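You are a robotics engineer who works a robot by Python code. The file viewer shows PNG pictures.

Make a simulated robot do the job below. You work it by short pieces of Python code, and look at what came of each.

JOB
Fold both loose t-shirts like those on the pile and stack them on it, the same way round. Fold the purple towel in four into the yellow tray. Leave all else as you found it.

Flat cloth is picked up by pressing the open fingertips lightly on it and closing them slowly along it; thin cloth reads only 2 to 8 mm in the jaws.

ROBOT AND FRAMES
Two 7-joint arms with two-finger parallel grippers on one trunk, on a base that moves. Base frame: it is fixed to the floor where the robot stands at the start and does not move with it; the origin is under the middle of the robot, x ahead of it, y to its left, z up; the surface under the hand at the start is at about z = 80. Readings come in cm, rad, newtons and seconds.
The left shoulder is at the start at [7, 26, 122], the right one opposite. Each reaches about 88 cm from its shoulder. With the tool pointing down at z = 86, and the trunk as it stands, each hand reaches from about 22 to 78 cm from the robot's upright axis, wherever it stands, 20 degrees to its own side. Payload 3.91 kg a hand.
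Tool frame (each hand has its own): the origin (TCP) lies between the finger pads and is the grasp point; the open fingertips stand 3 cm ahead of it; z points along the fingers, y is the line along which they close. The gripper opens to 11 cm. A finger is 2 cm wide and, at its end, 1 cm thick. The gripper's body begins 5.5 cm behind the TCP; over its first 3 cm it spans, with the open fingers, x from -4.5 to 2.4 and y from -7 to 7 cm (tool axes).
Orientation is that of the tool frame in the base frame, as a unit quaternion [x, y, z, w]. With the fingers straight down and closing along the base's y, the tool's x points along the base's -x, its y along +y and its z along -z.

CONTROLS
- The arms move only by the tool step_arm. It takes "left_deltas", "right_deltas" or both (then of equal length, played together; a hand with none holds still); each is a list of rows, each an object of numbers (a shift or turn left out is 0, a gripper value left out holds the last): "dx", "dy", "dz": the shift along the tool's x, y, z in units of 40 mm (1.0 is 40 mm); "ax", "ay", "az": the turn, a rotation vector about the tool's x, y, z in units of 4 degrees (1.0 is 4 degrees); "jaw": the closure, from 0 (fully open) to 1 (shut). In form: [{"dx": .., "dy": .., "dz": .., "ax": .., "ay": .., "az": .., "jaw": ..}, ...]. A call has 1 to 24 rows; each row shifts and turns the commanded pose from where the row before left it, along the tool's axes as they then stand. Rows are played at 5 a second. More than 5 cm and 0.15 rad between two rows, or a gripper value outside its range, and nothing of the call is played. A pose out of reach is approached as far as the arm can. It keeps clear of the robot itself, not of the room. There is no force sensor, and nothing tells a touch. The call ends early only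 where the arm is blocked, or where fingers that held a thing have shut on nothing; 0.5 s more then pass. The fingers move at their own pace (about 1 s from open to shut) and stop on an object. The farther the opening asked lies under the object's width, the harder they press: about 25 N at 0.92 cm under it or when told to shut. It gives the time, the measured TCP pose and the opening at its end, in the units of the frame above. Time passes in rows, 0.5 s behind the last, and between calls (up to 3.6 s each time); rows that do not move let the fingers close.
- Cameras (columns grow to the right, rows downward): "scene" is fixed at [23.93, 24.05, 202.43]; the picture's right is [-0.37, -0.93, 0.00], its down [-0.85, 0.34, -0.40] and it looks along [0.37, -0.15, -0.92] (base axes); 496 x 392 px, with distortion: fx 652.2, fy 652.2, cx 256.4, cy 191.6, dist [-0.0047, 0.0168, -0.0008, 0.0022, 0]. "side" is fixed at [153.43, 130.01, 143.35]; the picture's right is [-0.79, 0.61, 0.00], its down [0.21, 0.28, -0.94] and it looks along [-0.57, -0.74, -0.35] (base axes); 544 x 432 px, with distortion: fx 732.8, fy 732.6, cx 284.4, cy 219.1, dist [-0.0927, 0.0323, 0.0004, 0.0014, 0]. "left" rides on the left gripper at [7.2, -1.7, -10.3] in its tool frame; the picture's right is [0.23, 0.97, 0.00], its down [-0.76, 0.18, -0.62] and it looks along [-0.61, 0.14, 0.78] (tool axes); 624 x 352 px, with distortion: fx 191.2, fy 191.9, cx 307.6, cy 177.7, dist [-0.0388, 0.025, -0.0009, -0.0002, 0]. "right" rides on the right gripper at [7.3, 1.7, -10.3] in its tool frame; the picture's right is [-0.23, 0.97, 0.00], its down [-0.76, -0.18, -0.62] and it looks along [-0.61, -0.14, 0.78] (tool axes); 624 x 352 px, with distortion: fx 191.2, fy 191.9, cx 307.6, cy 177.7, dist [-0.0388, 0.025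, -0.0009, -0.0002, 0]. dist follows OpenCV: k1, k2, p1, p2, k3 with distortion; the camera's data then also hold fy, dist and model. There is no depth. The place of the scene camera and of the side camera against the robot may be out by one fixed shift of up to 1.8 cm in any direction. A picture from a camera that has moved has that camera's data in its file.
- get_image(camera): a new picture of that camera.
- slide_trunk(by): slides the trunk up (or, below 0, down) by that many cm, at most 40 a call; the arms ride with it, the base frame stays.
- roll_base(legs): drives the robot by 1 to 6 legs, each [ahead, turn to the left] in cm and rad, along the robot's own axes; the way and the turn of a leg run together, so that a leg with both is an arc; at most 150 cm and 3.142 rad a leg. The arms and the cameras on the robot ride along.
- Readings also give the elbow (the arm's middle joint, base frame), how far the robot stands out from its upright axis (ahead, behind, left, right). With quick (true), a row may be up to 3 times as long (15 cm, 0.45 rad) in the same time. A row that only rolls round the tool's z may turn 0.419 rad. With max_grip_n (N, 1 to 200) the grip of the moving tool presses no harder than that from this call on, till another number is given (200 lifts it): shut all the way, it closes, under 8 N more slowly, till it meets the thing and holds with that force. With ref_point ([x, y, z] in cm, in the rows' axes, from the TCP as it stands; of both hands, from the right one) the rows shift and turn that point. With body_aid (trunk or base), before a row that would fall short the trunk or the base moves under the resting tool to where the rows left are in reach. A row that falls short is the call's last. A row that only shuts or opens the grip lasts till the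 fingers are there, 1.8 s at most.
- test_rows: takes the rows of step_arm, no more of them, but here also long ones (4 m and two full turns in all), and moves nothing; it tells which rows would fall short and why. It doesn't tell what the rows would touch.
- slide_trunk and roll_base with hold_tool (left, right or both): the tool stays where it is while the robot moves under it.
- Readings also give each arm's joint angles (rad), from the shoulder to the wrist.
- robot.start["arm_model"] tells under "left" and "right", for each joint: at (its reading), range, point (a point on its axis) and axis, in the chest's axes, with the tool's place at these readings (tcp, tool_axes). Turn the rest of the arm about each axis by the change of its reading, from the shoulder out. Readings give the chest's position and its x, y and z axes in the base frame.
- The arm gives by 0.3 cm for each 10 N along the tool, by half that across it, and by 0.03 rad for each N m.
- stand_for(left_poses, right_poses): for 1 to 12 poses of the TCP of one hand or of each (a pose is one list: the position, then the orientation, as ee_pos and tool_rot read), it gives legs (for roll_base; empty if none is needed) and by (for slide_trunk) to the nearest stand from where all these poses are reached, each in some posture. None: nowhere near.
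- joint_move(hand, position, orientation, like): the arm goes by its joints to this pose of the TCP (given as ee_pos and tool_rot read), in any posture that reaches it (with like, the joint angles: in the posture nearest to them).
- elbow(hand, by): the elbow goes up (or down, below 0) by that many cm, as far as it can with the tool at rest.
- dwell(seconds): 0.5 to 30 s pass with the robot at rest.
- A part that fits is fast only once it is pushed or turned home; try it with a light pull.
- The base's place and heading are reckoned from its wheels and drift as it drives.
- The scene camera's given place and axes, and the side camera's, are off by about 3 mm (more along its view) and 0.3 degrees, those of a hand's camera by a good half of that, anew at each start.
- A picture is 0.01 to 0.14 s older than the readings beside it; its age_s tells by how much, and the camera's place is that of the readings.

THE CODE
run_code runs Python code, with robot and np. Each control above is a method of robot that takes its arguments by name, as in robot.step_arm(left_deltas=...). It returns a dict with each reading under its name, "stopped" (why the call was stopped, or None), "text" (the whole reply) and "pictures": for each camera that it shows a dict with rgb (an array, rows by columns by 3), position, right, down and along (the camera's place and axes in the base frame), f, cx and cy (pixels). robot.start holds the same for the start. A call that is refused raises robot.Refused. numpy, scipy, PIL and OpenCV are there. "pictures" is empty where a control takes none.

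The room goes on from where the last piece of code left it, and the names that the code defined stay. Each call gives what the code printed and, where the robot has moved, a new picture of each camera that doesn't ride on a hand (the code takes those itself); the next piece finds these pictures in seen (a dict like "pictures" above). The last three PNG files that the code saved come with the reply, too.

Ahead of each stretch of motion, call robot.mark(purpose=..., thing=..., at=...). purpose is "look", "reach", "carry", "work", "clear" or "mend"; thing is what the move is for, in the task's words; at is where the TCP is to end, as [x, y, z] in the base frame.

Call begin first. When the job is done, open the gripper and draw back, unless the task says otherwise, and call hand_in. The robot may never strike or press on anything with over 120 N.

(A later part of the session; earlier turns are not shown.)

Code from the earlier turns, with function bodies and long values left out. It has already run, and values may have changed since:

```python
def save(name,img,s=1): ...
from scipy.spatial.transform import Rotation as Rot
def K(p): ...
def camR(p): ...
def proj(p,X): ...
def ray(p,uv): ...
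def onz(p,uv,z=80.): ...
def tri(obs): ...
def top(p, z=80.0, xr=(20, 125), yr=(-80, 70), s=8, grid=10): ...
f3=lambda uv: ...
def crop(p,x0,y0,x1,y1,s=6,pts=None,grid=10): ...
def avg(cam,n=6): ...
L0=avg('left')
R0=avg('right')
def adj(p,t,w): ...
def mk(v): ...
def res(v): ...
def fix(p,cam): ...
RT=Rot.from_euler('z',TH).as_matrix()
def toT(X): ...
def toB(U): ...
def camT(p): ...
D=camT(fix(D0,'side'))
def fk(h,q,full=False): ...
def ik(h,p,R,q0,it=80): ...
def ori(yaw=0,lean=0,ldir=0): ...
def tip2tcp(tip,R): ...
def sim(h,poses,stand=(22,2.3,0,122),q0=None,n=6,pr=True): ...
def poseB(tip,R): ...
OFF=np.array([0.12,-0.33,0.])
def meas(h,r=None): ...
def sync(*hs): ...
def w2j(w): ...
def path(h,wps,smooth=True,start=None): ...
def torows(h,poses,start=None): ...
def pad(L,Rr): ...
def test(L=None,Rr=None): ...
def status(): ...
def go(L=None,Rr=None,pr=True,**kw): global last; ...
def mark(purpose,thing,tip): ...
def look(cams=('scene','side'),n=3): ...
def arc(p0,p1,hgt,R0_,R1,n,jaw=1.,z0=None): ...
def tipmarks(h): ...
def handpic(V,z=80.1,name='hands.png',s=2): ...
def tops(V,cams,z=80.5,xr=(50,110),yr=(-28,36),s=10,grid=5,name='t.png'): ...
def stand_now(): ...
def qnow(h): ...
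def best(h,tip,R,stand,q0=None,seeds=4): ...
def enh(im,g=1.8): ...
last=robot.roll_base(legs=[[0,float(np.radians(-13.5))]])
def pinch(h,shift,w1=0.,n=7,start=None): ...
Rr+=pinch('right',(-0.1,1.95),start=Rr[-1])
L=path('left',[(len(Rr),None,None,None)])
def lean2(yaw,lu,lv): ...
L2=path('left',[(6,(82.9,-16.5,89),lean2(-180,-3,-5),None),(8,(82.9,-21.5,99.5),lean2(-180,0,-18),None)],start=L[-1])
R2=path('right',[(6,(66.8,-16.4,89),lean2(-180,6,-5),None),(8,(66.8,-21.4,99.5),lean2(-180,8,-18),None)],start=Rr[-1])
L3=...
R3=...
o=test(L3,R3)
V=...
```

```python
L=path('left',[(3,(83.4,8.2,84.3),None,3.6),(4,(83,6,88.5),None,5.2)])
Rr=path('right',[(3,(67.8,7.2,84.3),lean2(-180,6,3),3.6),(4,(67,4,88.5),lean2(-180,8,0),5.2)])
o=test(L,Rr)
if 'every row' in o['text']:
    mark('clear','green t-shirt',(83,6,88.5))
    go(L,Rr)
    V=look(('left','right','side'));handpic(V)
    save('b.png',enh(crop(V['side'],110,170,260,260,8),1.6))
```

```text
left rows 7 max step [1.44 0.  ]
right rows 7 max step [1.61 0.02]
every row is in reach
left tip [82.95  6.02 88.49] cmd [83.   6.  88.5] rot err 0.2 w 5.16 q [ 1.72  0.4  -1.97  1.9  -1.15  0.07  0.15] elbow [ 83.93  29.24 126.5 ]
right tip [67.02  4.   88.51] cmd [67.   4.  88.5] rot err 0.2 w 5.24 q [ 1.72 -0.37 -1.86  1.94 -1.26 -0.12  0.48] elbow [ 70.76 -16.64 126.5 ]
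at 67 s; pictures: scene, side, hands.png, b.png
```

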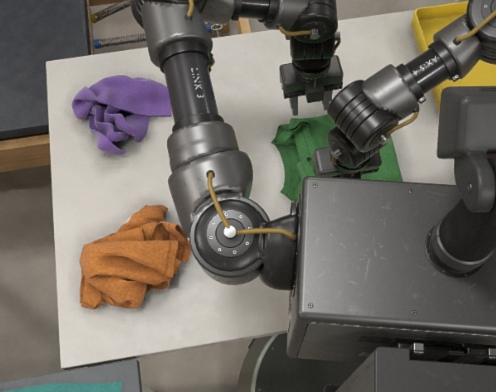

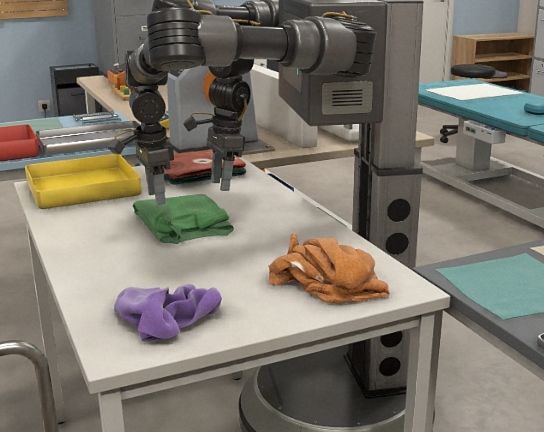

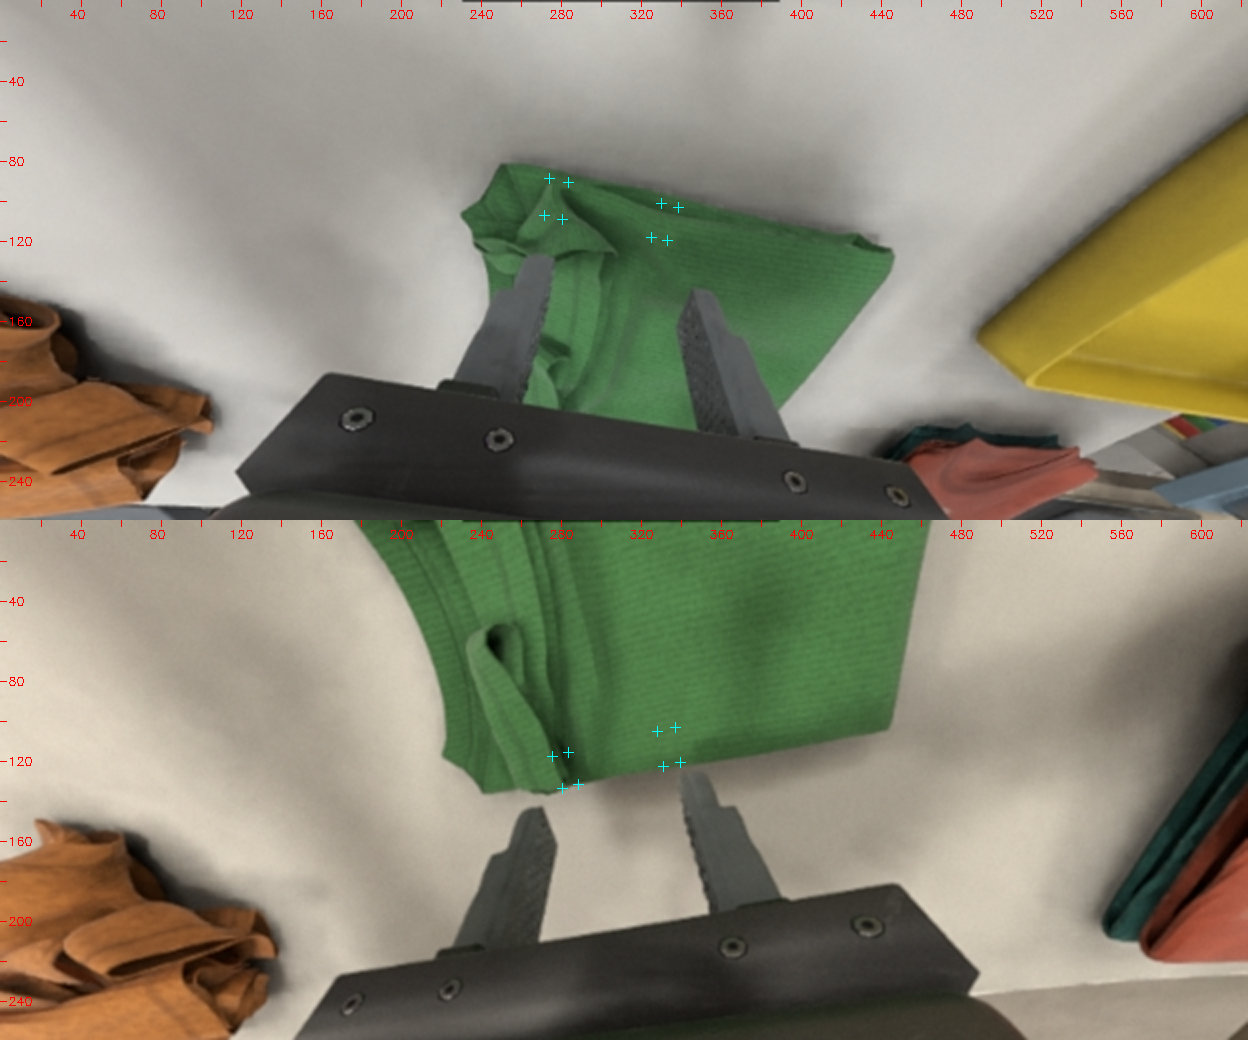

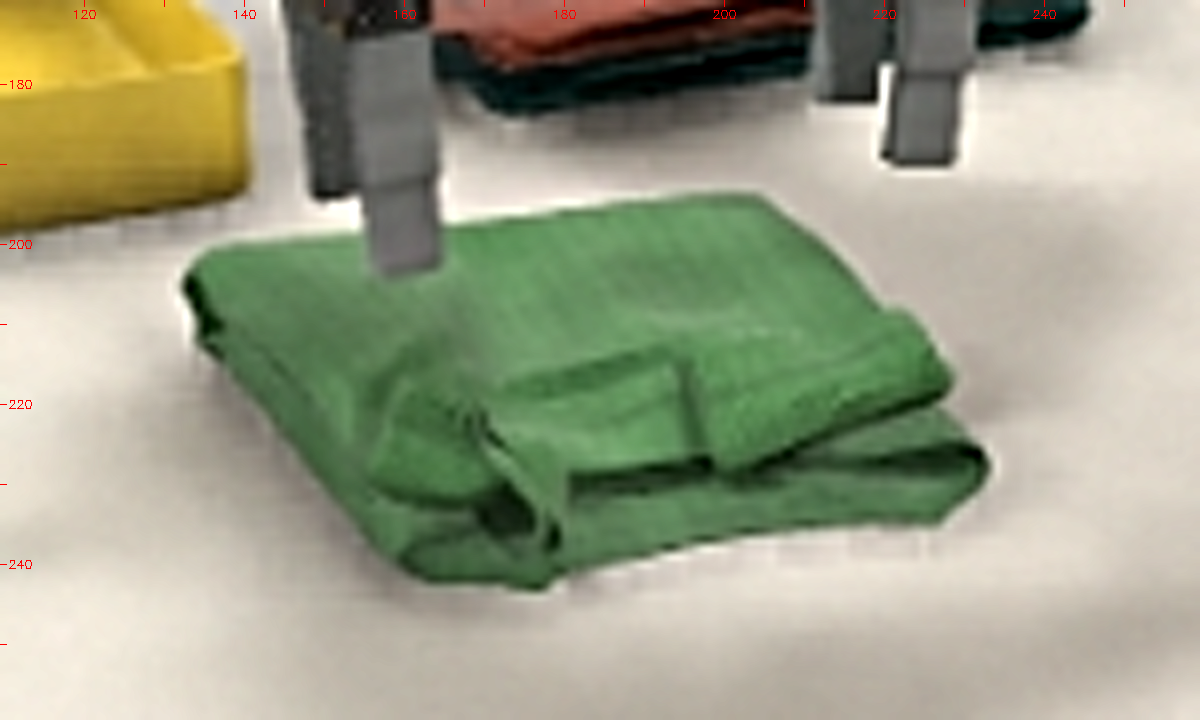

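```python
Rs=ori(-100,25,-100)
Rs=ori(-90,25,-90)
L=path('left',[(12,(75.8,0,85.5),Rs,10.5),(2,(75.8,2,82.9),None,None),(8,(75.8,13.5,82.5),None,None),(2,(76.5,14.5,86.5),ori(-102,21,-90),10)])
Rr=path('right',[(8,(61,-11,89),lean2(-180,8,0),5.2)])
o=test(L,Rr)
if 'every row' in o['text']:
    mark('work','green t-shirt',(76.5,14.5,86.5))
    go(L,Rr)
    V=look(('left','right','side','scene'));handpic(V)
    save('b.png',enh(crop(V['side'],110,170,260,260,8),1.6))
    tops(V,('scene','side','left','right'),z=81.3,xr=(55,95),yr=(-25,25),s=12)
```

```text
left rows 24 max step [2.27 0.13]
right rows 24 max step [2.65 0.  ]
every row is in reach
left tip [76.48 14.55 86.59] cmd [76.5 14.5 86.5] rot err 0.3 w 9.96 q [ 1.49  0.93 -1.82  2.31 -0.99 -0.25  1.3 ] elbow [ 77.42  47.69 119.4 ]
right tip [ 61.02 -10.98  88.98] cmd [ 61. -11.  89.] rot err 0.2 w 5.24 q [ 1.78 -0.11 -2.    2.48 -1.21 -0.32  0.7 ] elbow [ 71.17 -26.67 128.9 ]
at 72 s; pictures: scene, side, hands.png, b.png, t.png
```

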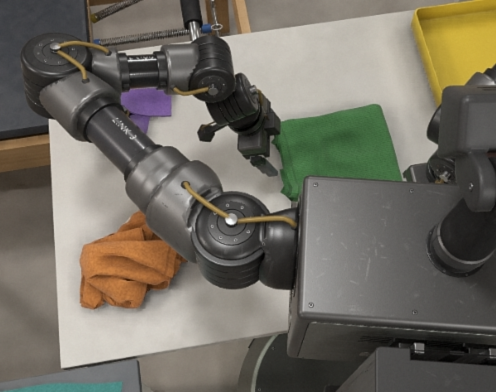

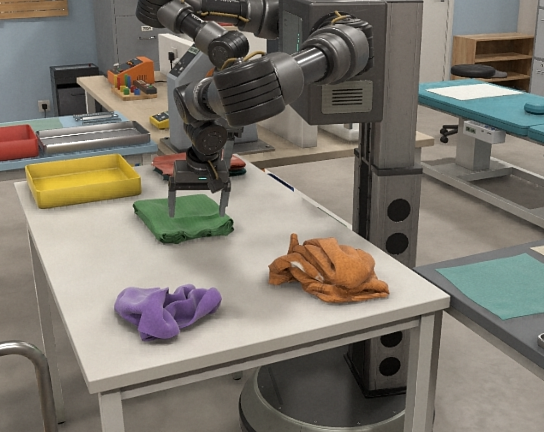

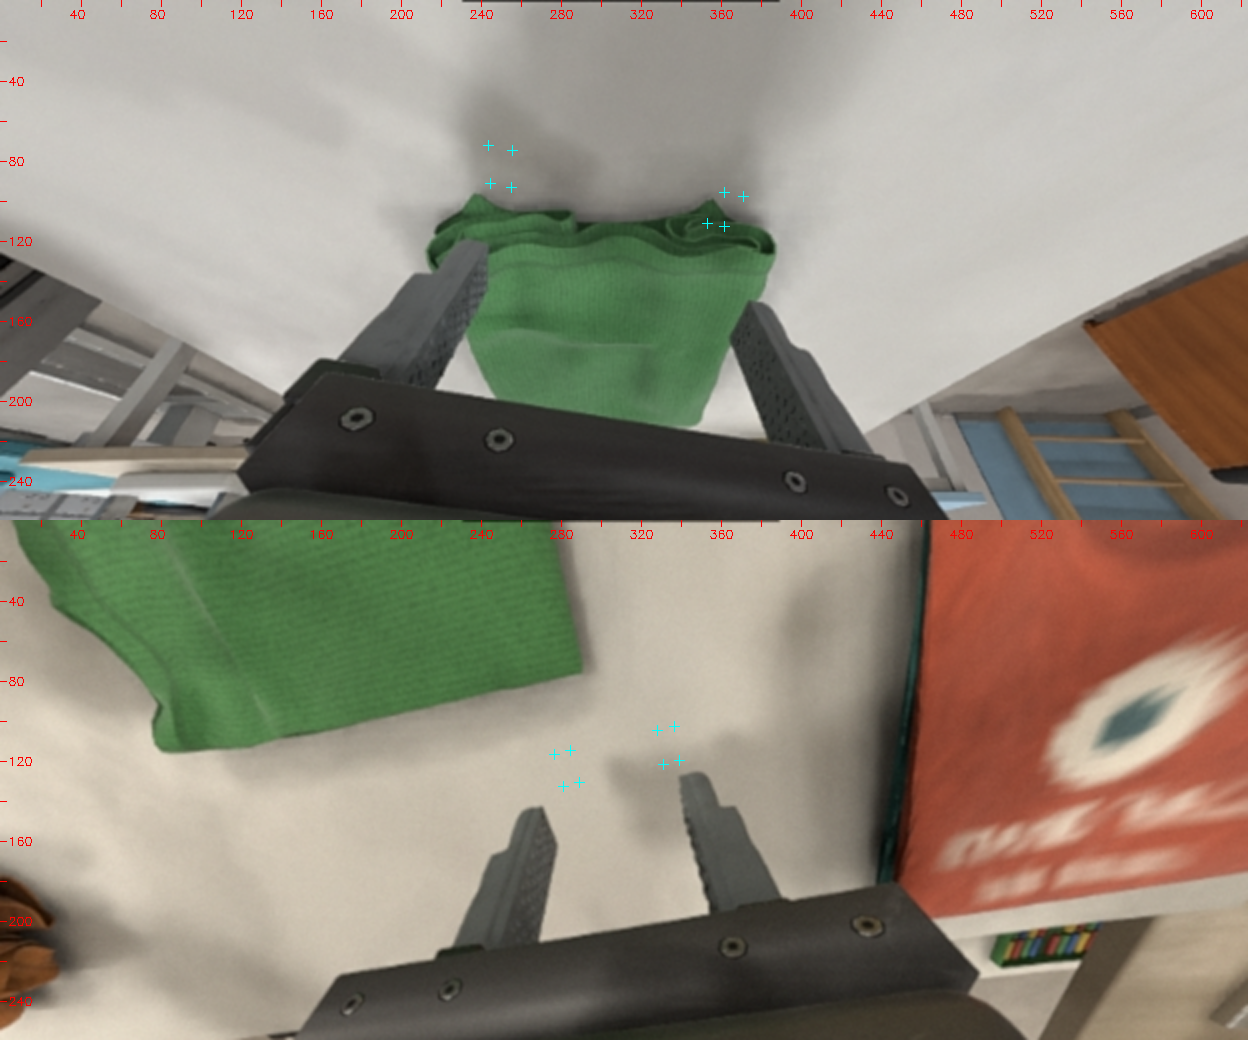

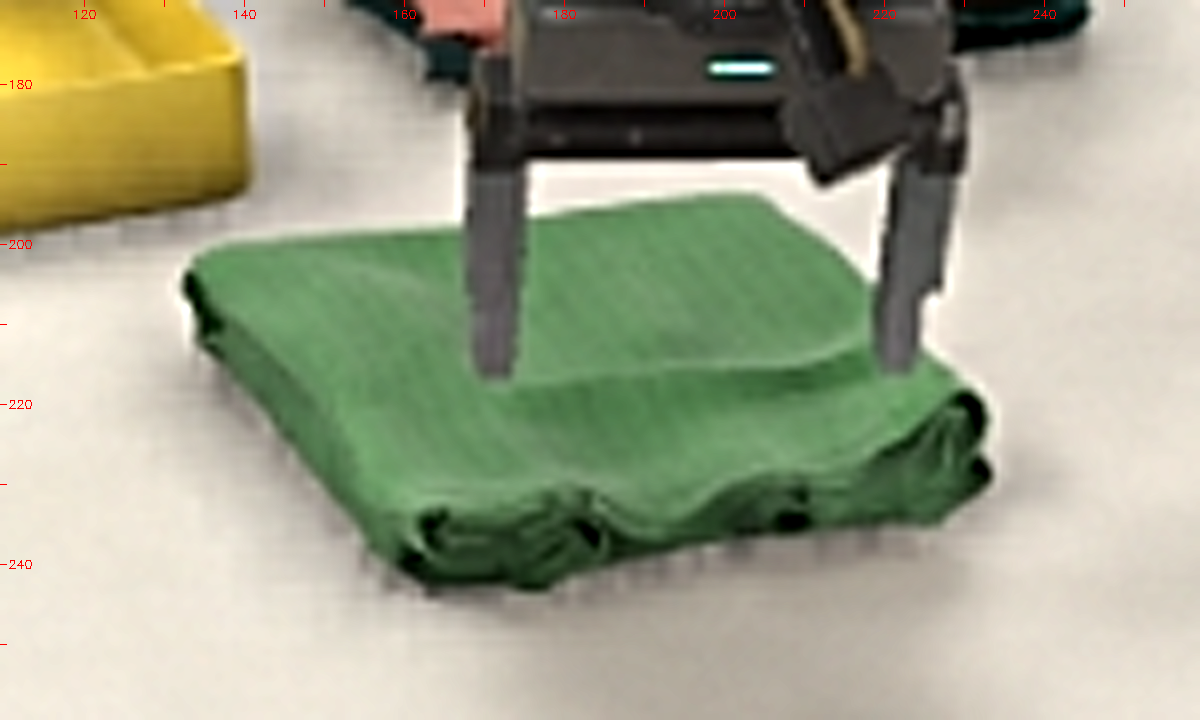

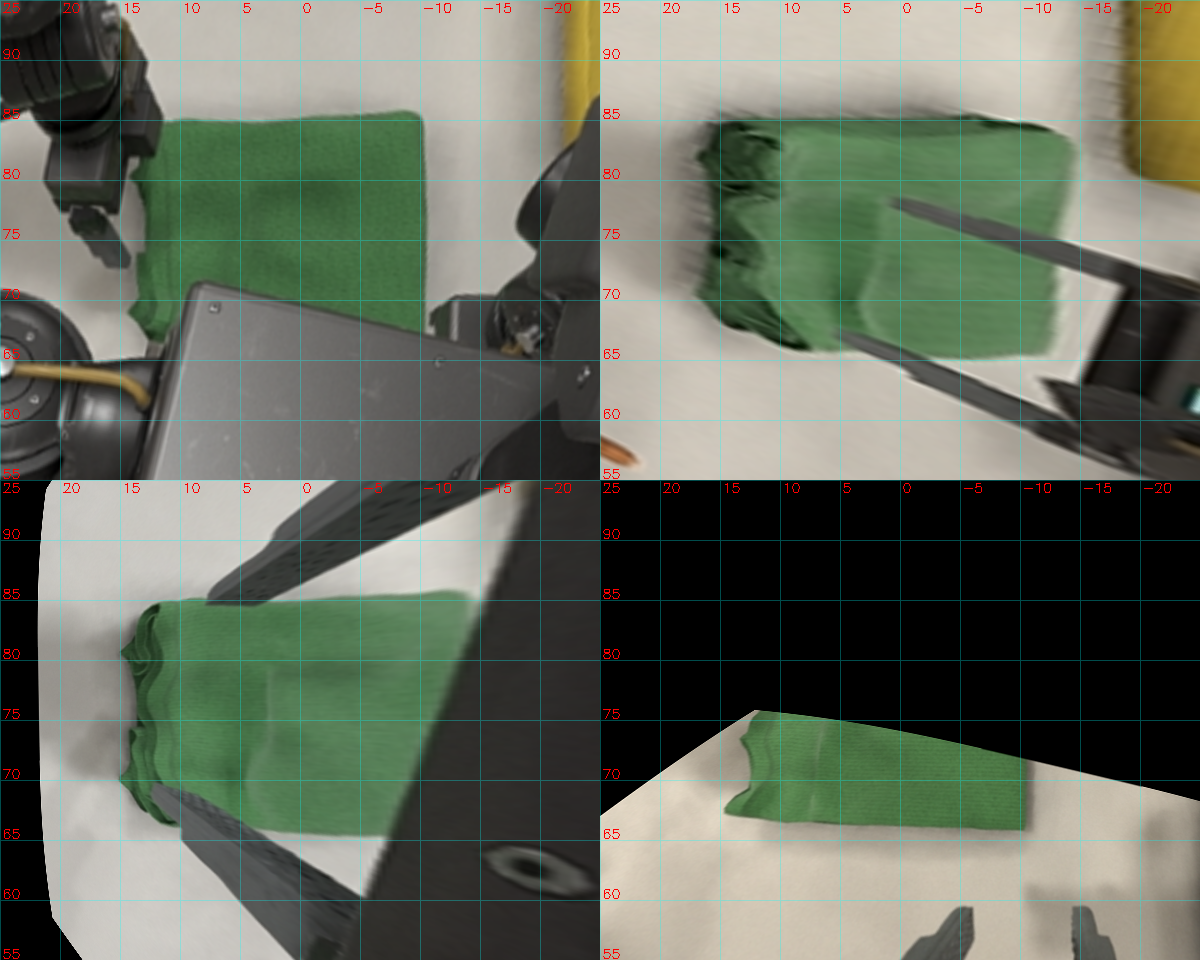

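```python
def handcam(h,tip,R):
    ref=camT(fix(L0 if h=='left' else R0,h))
    t0=toT(robot.start[h+'_ee_pos']);Rr0=RT.T@Rot.from_quat(robot.start[h+'_tool_rot']).as_matrix()
    q=dict(ref);M=R@Rr0.T;q['position']=tip2tcp(tip,R)+M@(ref['position']-t0)
    for k in('right','down','along'):q[k]=M@ref[k]
    return q
pc=handcam('right',(66.82,-21.39,99.46),lean2(-180,8,-18))
print('plate',tri([(pc,(445,107.5)),(D,f3((525,460)))]))
c,_=tri([(pc,(526,182.5)),(D,f3((668,320)))]);print('disc bottom',c,_)
def onv(p,uv,v):
    d=ray(p,uv)[0];return p['position']+d*(v-p['position'][1])/d[1]
for n,uv,dv in [('crank tip',(706,172),8),('crank root',(672,158),2),('top l',(590,128),0),('top r',(700,140),0),('body l',(528,440),0),('body r',(772,425),0)]:
    print(n,onv(D,f3(uv),c[1]+dv))
print('logo',tri([(pc,(364,140.5)),(D,(202,160.5))]),'neck pt',onz(pc,(381,45.5),83.0),'shoulder',onz(pc,(409,52),83.2),'corner',onz(pc,(411,165),83.0))
PL=[('left',(71,-27.5,107),ori(-90,5,-90)),('right',(71,-43,107),ori(-90,6,90)),('left',(52,-27.5,86),lean2(-90,40,-5)),('right',(52,-43,86),lean2(-90,40,6)),('left',(48,-28,87),lean2(-90,25,-5)),('right',(48,-42,87),lean2(-90,25,6))]
for s in [(25,4,-35),(25,4,-50),(20,5,-35),(20,5,-45),(15,6,-35),(15,6,-45),(10,7,-40)]:
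    s=s+(122,);r=[best(h,t,R,s) for h,t,R in PL];print(s,np.array([x[0] for x in r]),'j7',np.array([x[1][6] for x in r]),'R elbow',r[1][2],r[3][2])
```

```text
plate (array([ 58.86, -55.79,  80.59]), array([1.13, 1.13]))
disc bottom [ 39.39 -67.39  91.21] [0.06 0.06]
crank tip [ 37.69 -59.39 108.4 ]
crank root [ 39.22 -65.39 109.21]
top l [ 47.68 -67.39 112.66]
top r [ 35.18 -67.39 110.65]
body l [ 56.16 -67.39  79.36]
body r [ 27.05 -67.39  77.76]
logo (array([ 58.13, -34.86,  83.32]), array([0.01, 0.01])) neck pt [[ 72.01 -39.61  83.  ]] shoulder [[ 70.03 -44.44  83.2 ]] corner [[ 48.75 -45.44  83.  ]]
(25, 4, -35, 122) [0.   0.   7.57 0.   5.4  0.  ] j7 [ 1.95 -2.6   2.71 -2.97  2.7  -2.64] R elbow [ 44.94 -38.59 139.14] [ 17.79 -59.23 121.66]
(25, 4, -50, 122) [0.   1.9  4.77 0.   2.21 0.  ] j7 [ 2.28 -2.64  2.97 -2.87  2.97 -2.64] R elbow [ 42.24 -33.11 134.1 ] [ 17.26 -55.21 123.62]
(20, 5, -35, 122) [0.   2.28 5.55 0.   3.38 0.  ] j7 [ 1.78 -2.91  2.64 -2.87  2.63 -2.57] R elbow [ 42.76 -35.33 135.92] [ 18.27 -57.52 123.34]
(20, 5, -45, 122) [0.   3.65 3.5  0.   0.86 0.  ] j7 [ 1.93 -2.81  2.91 -2.9   2.89 -2.66] R elbow [ 41.1  -31.16 131.03] [ 14.53 -55.39 119.89]
(15, 6, -35, 122) [0.   5.96 3.66 0.   1.59 0.  ] j7 [ 1.72  2.97  2.56 -2.73  2.52 -2.53] R elbow [ 42.09 -29.28 126.91] [ 19.84 -54.32 126.35]
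(15, 6, -45, 122) [0.   6.55 1.56 0.   0.   0.  ] j7 [ 1.76 -2.66  2.84 -2.87  2.77 -2.68] R elbow [ 36.3  -30.36 129.92] [ 13.71 -53.23 119.86]
(10, 7, -40, 122) [ 0.   10.65  0.83  0.    0.    0.  ] j7 [ 1.61 -2.7   2.6   2.97  2.5  -2.67] R elbow [ 33.17 -30.9  130.11] [ 10.04 -48.42 103.3 ]
at 72 s; pictures: none, as the robot has not moved
```

```python
RL=lean2(-180,-3,7);RR=lean2(-180,7,7)
L=path('left',[(11,(83.3,-7,86),RL,4.8),(4,(83.3,-8.5,80.35),None,None),(1,None,None,None)]);L+=pinch('left',(0,1.6),w1=0,n=7,start=L[-1])
Rr=path('right',[(11,(67.5,-8.7,86),RR,4.8),(4,(67.9,-8.5,80.35),None,None),(1,None,None,None)]);Rr+=pinch('right',(0,1.6),w1=0,n=7,start=Rr[-1])
for ps in (L,Rr):
    for i in range(8):
        p,R,j=ps[16+i];ps[16+i]=(p+[0,0,0.2*(i+1)/8],R,w2j(4.8)+(1-w2j(4.8))*min(1,max(0,(i+0.4)/7.4)) if i<7 else 1.)
L2=path('left',[(5,(83.3,-5.5,89),lean2(-180,-3,5),None),(8,(83.3,-1,105),lean2(-180,-3,0),None)],start=L[-1])
R2=path('right',[(5,(68,-5.5,89),lean2(-180,7,5),None),(8,(68,-1,105),lean2(-180,7,0),None)],start=Rr[-1])
o=test(L+L2,Rr+R2)
PL=[('left',(73.5,-27.3,105),lean2(-90,20,-3)),('right',(73.5,-42.6,105),lean2(-90,20,7)),('left',(52.3,-27.3,85),lean2(-90,42,-5)),('right',(52.3,-42.6,85),lean2(-90,42,6)),('left',(48,-28,87),lean2(-90,25,-5)),('right',(48,-42,87),lean2(-90,25,6))]
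for s in [(14.8,7.4,-42),(11,8.3,-38),(11,8.3,-44),(8,9,-42)]:
  for z in (122,):
    r=[best(h,t,R,s+(z,)) for h,t,R in PL];print(s,z,np.array([x[0] for x in r]),'j7',np.array([x[1][6] for x in r]),'R elbow',r[1][2],r[3][2])
print(robot.stand_for(left_poses=[poseB(t+OFF,R) for h,t,R in PL if h=='left'],right_poses=[poseB(t+OFF,R) for h,t,R in PL if h=='right'])['text'])
```

```text
left rows 37 max step [2.76 0.13]
right rows 37 max step [2.54 0.01]
every row is in reach
(14.8, 7.4, -42) 122 [0.   2.65 2.69 0.   0.   0.  ] j7 [ 1.8  -2.41  2.7   2.97  2.65 -2.69] R elbow [ 38.08 -29.76 124.76] [  9.38 -48.71 102.91]
(11, 8.3, -38) 122 [0.   4.37 2.18 0.   0.   0.  ] j7 [ 1.74 -2.3   2.49  2.97  2.43 -2.69] R elbow [ 35.62 -30.41 125.61] [  9.25 -48.64 103.79]
(11, 8.3, -44) 122 [0.   7.19 0.89 0.   0.   0.  ] j7 [ 1.67 -2.18  2.68  2.97  2.56 -2.73] R elbow [ 33.07 -29.43 124.55] [  9.07 -47.82 105.94]
(8, 9, -42) 122 [0.  8.8 0.3 0.  0.  0. ] j7 [ 1.7  -2.16  2.54  2.97  2.41 -2.74] R elbow [ 30.9  -29.19 124.44] [  9.05 -47.27 107.03]
legs: [[0.0, 1.25], [-23.72, 0.0], [0.0, -1.25]]
by: 20.0
at 72 s; pictures: scene, side
```

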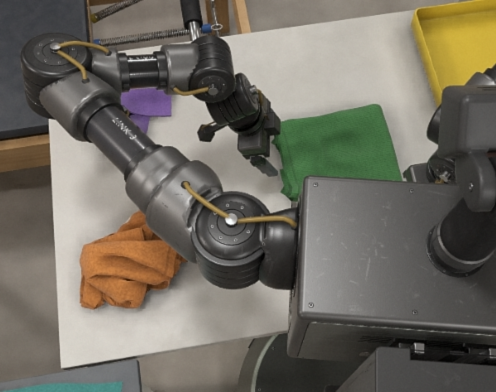

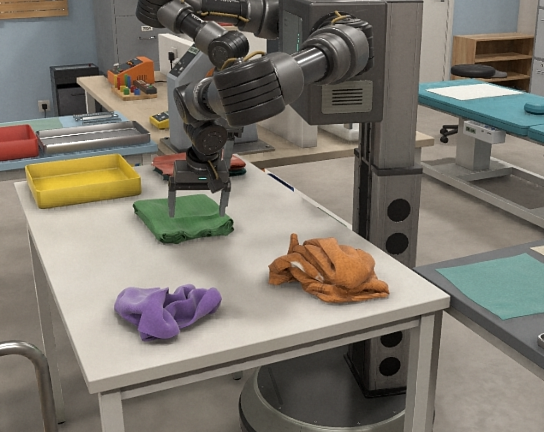

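```python
def simpath(h,poses,stand,q0):
    Rb=Rot.from_euler('z',stand[2],degrees=True).as_matrix();o=np.array([stand[0],stand[1],stand[3]]);q=np.array(q0);errs=[];els=[];qs=[]
    for ps in poses:
        q,ep,er,el=ik(h,Rb.T@(tip2tcp(ps[0],ps[1])-o),Rb.T@ps[1],q,it=30);errs.append(ep+10*er);els.append(Rb@el+o);qs.append(q)
    return np.array(errs),np.array(els),np.array(qs)
def ride(pose,s0,s1):
    M=Rot.from_euler('z',s1[2]-s0[2],degrees=True).as_matrix()
    return (M@(pose[0]-[s0[0],s0[1],s0[3]])+[s1[0],s1[1],s1[3]],M@pose[1])+tuple(pose[2:])
s0=stand_now()
qL=simpath('left',L+L2,s0,qnow('left'))[2][-1];qR=simpath('right',Rr+R2,s0,qnow('right'))[2][-1]
def lay(h,start,lv,le=42,yaw=-90):
    v=-27.3 if h=='left' else -42.6
    return path(h,[(16,(73.5,v,105),lean2(yaw,32,lv),None),(3,(64,v,102),lean2(yaw,35,lv),None),(3,(56,v,94),lean2(yaw,38,lv),None),(3,(52.3,v,85),lean2(yaw,le,lv),None)],start=start)
for back in (17,21,25):
  for hd in (-34,-40):
    s1=(s0[0]-back*np.cos(np.radians(s0[2])),s0[1]-back*np.sin(np.radians(s0[2])),hd,122.)
    for lv in (-12,-20):
        eL,elL,qsL=simpath('left',lay('left',ride(L2[-1],s0,s1),lv),s1,qL);eR,elR,qsR=simpath('right',lay('right',ride(R2[-1],s0,s1),lv+9),s1,qR)
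        print(back,hd,lv,'L %.1f %.1f R %.1f %.1f'%(eL[15],eL[-1],eR[15],eR[-1]),qsL[-1],qsR[-1],elR[-1])
```

```text
17 -34 -12 L 0.0 4.0 R 0.0 0.0 [ 1.55 -0.37 -2.03  1.57 -1.44 -0.58  2.58] [ 1.7   0.7  -2.44  2.   -0.11 -0.58 -2.84] [ 20.23 -54.49 123.63]
17 -34 -20 L 0.0 3.2 R 0.0 0.0 [ 1.53 -0.37 -2.06  1.63 -1.44 -0.71  2.68] [ 1.74  0.59 -2.52  2.04 -0.12 -0.78 -2.76] [ 23.73 -53.01 124.82]
17 -40 -12 L 0.0 3.1 R 0.0 0.0 [ 1.62 -0.37 -2.13  1.65 -1.44 -0.46  2.78] [ 1.73  0.51 -2.48  1.91 -0.08 -0.51 -2.77] [ 20.38 -52.28 124.91]
17 -40 -20 L 0.0 2.9 R 0.0 0.0 [ 1.63 -0.37 -2.19  1.76 -1.44 -0.61  2.97] [ 1.75  0.42 -2.54  1.95 -0.12 -0.7  -2.7 ] [ 23.36 -50.73 125.84]
21 -34 -12 L 0.0 2.5 R 0.0 0.0 [ 1.54 -0.37 -2.05  1.46 -1.44 -0.59  2.5 ] [ 1.74  0.58 -2.5   1.87 -0.09 -0.49 -2.75] [ 20.22 -51.86 124.97]
21 -34 -20 L 0.0 1.6 R 0.0 0.0 [ 1.53 -0.37 -2.09  1.54 -1.44 -0.71  2.62] [ 1.75  0.5  -2.54  1.92 -0.14 -0.68 -2.67] [ 22.92 -50.37 125.73]
21 -40 -12 L 0.0 1.6 R 0.0 0.0 [ 1.62 -0.37 -2.17  1.55 -1.44 -0.47  2.71] [ 1.75  0.4  -2.53  1.77 -0.06 -0.42 -2.69] [ 20.03 -49.47 125.75]
21 -40 -20 L 0.0 1.0 R 0.0 0.0 [ 1.61 -0.37 -2.21  1.64 -1.44 -0.6   2.85] [ 1.76  0.34 -2.54  1.82 -0.14 -0.61 -2.63] [ 22.11 -48.15 126.18]
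25 -34 -12 L 0.0 1.1 R 0.0 0.0 [ 1.52 -0.37 -2.05  1.33 -1.44 -0.61  2.4 ] [ 1.75  0.48 -2.53  1.74 -0.07 -0.4  -2.67] [ 19.6  -49.1  125.55]
25 -34 -20 L 0.0 0.0 R 0.0 0.0 [ 1.52 -0.37 -2.1   1.42 -1.44 -0.72  2.54] [ 1.75  0.42 -2.54  1.78 -0.16 -0.59 -2.61] [ 21.56 -47.79 125.94]
25 -40 -12 L 0.0 0.1 R 1.6 0.0 [ 1.6  -0.37 -2.21  1.44 -1.44 -0.47  2.63] [ 1.69  0.38 -2.41  1.63 -0.15 -0.33 -2.7 ] [ 17.27 -48.01 123.91]
25 -40 -20 L 0.0 0.0 R 0.8 14.6 [ 1.58 -0.32 -2.2   1.55 -1.44 -0.64  2.74] [ 1.37 -0.37 -2.4   0.06 -1.06  0.5  -2.97] [ 33.16 -25.07 112.91]
at 72 s; pictures: none, as the robot has not moved
```

```python
mark('reach','green t-shirt',(83.3,-6.9,80.6))
go(L,Rr)
V=look(('left','right','side'));handpic(V)
save('b.png',enh(crop(V['side'],110,160,260,260,8),1.6))
```

```text
left tip [83.21 -7.05 80.83] cmd [83.3  -6.9  80.55] rot err 0.4 w 0.78 q [ 1.58 -0.13 -2.1   1.26 -1.18  0.23  0.08] elbow [ 80.56   9.7  120.9 ]
right tip [67.87 -6.95 80.85] cmd [67.9  -6.9  80.55] rot err 0.1 w 0.86 q [ 1.54  0.01 -2.04  2.08 -1.07 -0.39  0.17] elbow [ 71.06 -31.4  119.5 ]
at 80 s; pictures: scene, side, hands.png, b.png
```

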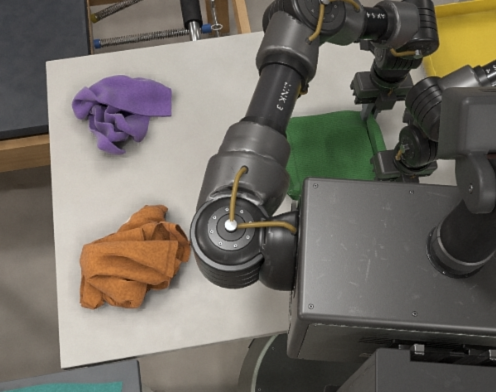

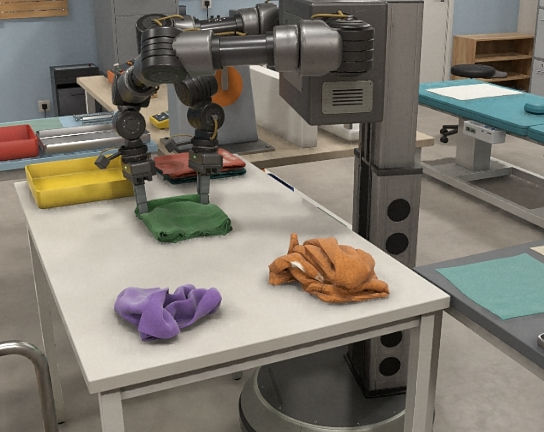

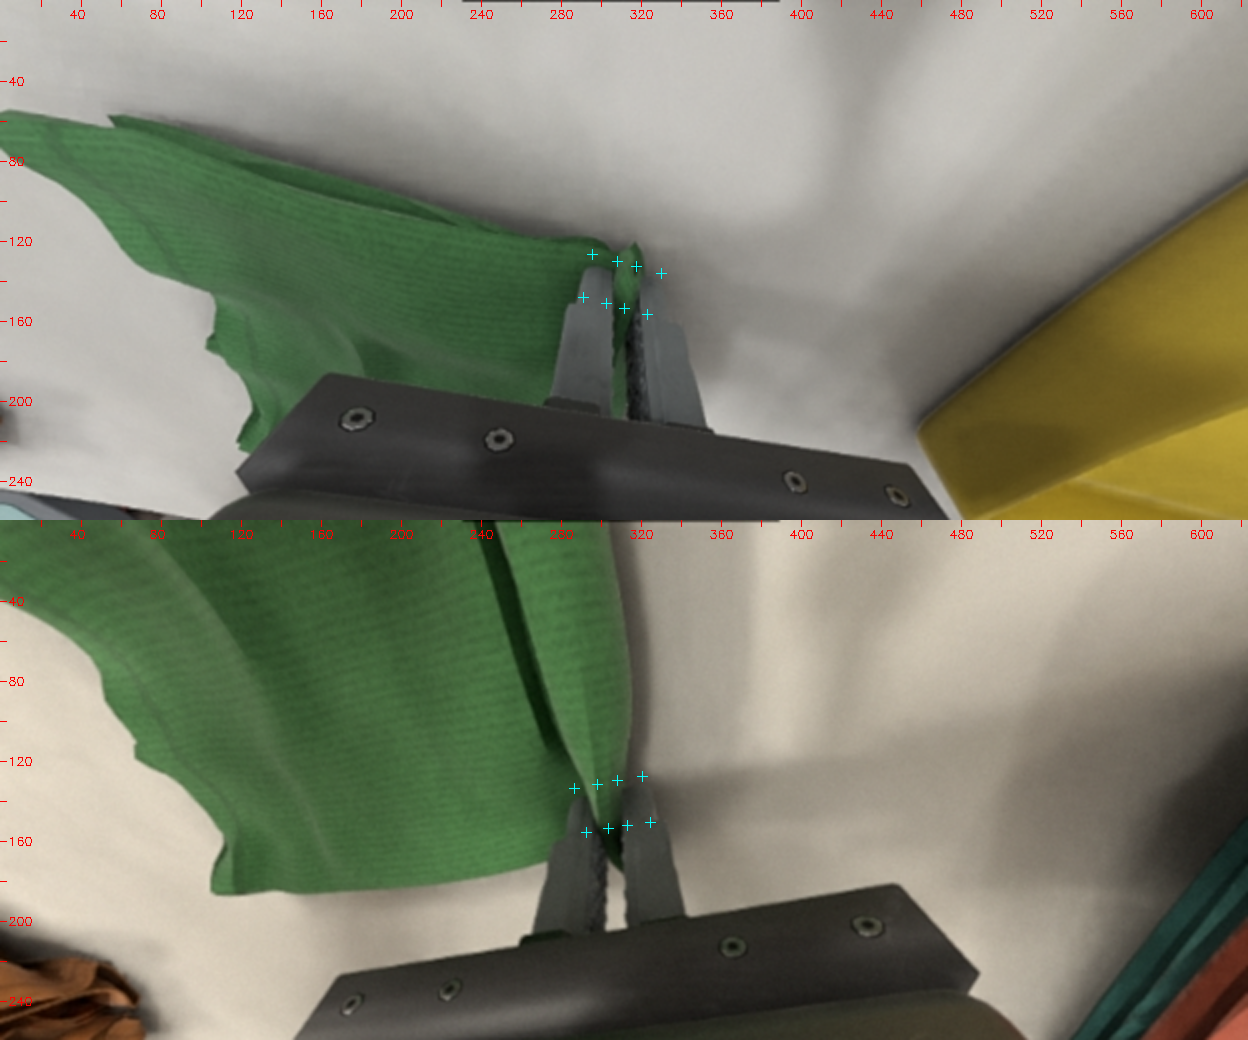

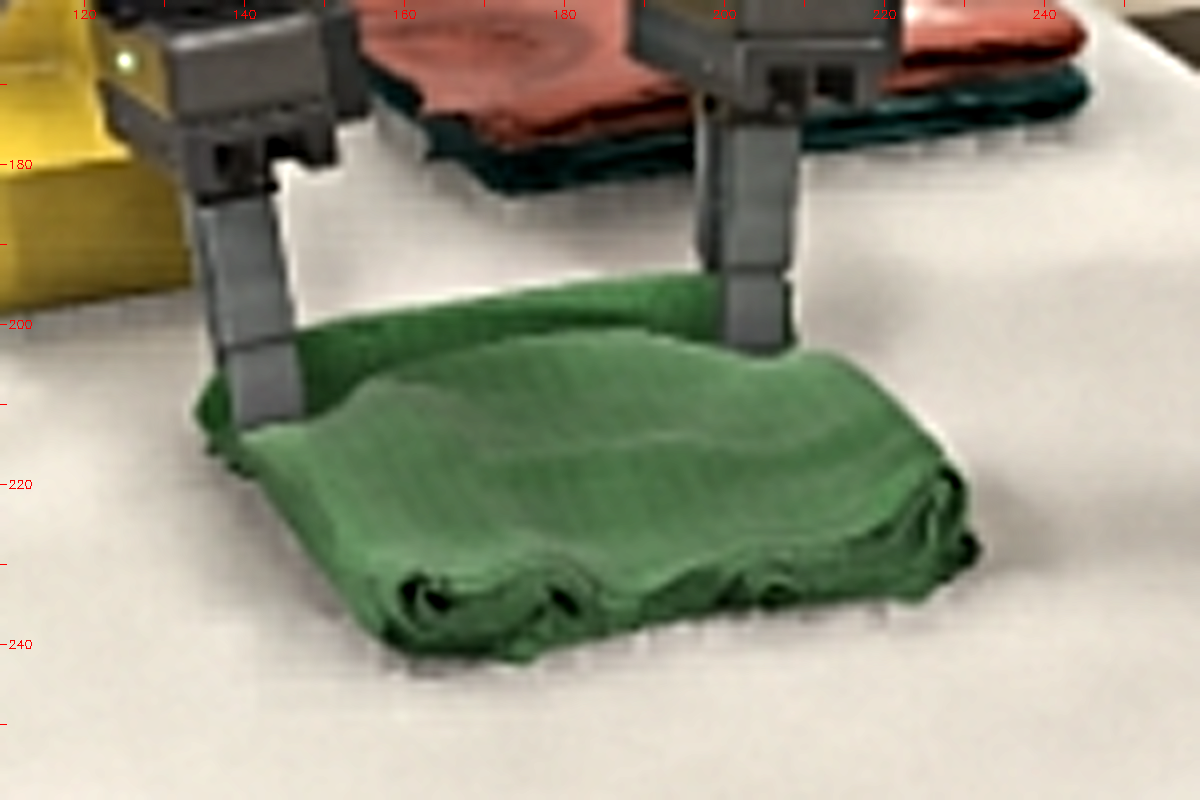

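```python
L2=path('left',[(5,(83.3,-5.5,89),lean2(-180,-3,5),None),(8,(83.3,-1,105.5),lean2(-180,-3,0),None)])
R2=path('right',[(5,(68,-5.5,89),lean2(-180,7,5),None),(8,(68,-1,105.5),lean2(-180,7,0),None)])
o=test(L2,R2)
if 'every row' in o['text']:
    mark('carry','green t-shirt',(83.3,-1,105.5))
    go(L2,R2)
    V=look(('left','right','side'));handpic(V)
    save('b.png',enh(crop(V['side'],110,80,260,260,5),1.6))
```

```text
left rows 13 max step [2.61 0.01]
right rows 13 max step [2.61 0.01]
every row is in reach
left tip [ 83.3   -1.02 105.47] cmd [ 83.3  -1.  105.5] rot err 0.5 w 0.72 q [ 2.09  0.18 -1.94  1.73 -1.22  0.52  0.21] elbow [ 79.49  21.85 140.1 ]
right tip [ 68.03  -0.98 105.55] cmd [ 68.   -1.  105.5] rot err 0.3 w 0.78 q [ 2.15 -0.13 -1.66  2.09 -1.18  0.31  0.45] elbow [ 66.02 -24.1  142.4 ]
at 88 s; pictures: scene, side, hands.png, b.png
```

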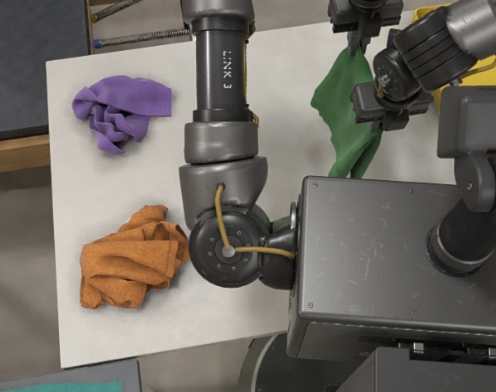

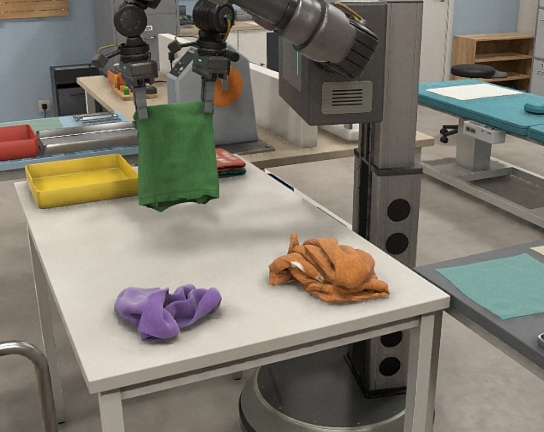

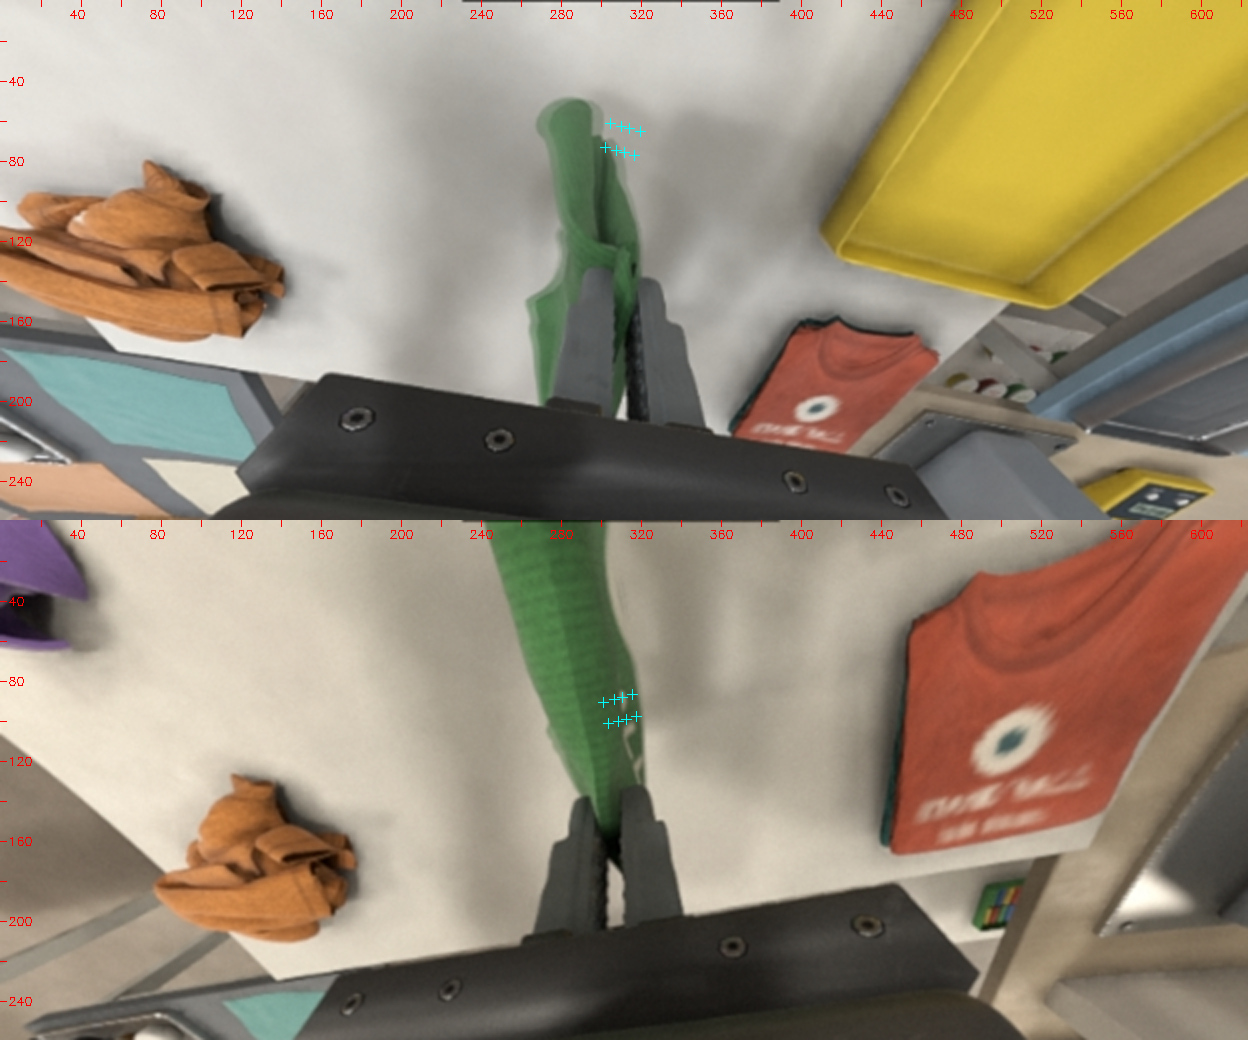

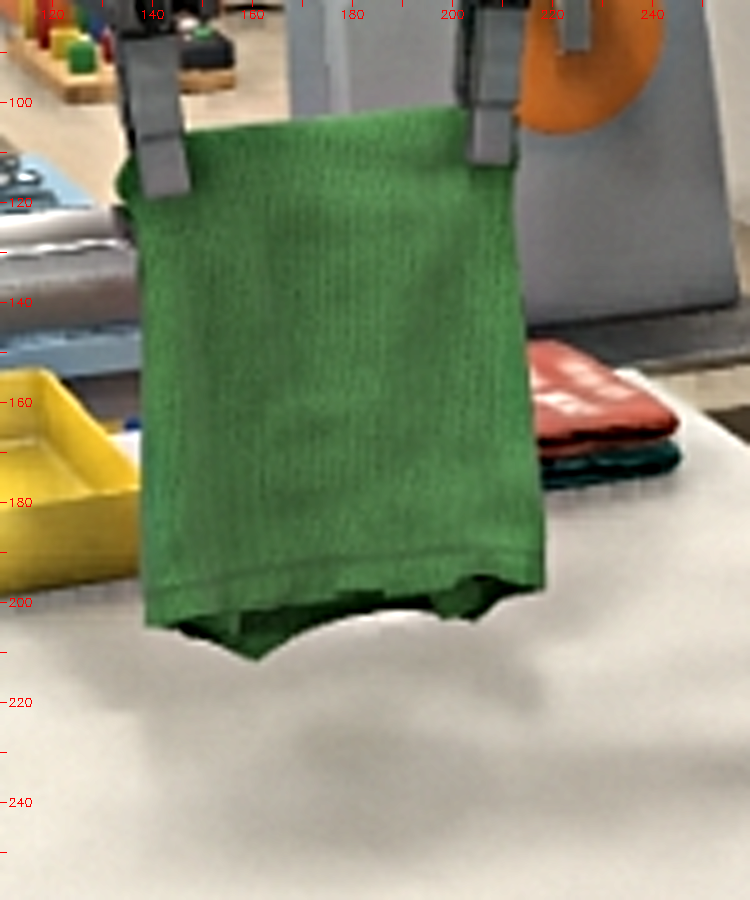

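```python
mark('carry','green t-shirt',(54,-14,105.5))
s0=stand_now()
last=robot.roll_base(legs=[[-24.0,0.0],[0.0,float(np.radians(-37.5-s0[2]))]]);sync();status();print(stand_now())
V=look(('left','right','side','scene'));handpic(V)
tops(V,('left','right'),z=83.2,xr=(38,82),yr=(-52,-5),s=14)
```

```text
left tip [ 54.12 -15.21 105.5 ] cmd [ 54.12 -15.21 105.5 ] rot err 0.0 w 0.7 q [ 2.09  0.19 -1.94  1.74 -1.21  0.51  0.22] elbow [ 60.19   7.38 140.1 ]
right tip [ 40.12  -9.   105.49] cmd [ 40.12  -9.   105.49] rot err 0.0 w 0.76 q [ 2.15 -0.13 -1.66  2.09 -1.18  0.3   0.46] elbow [ 29.02 -29.47 142.3 ]
(np.float64(9.876573677668626), np.float64(8.609409079574625), np.float64(-37.861141789771466), np.float64(122.23))
at 93 s; pictures: scene, side, hands.png, t.png
```

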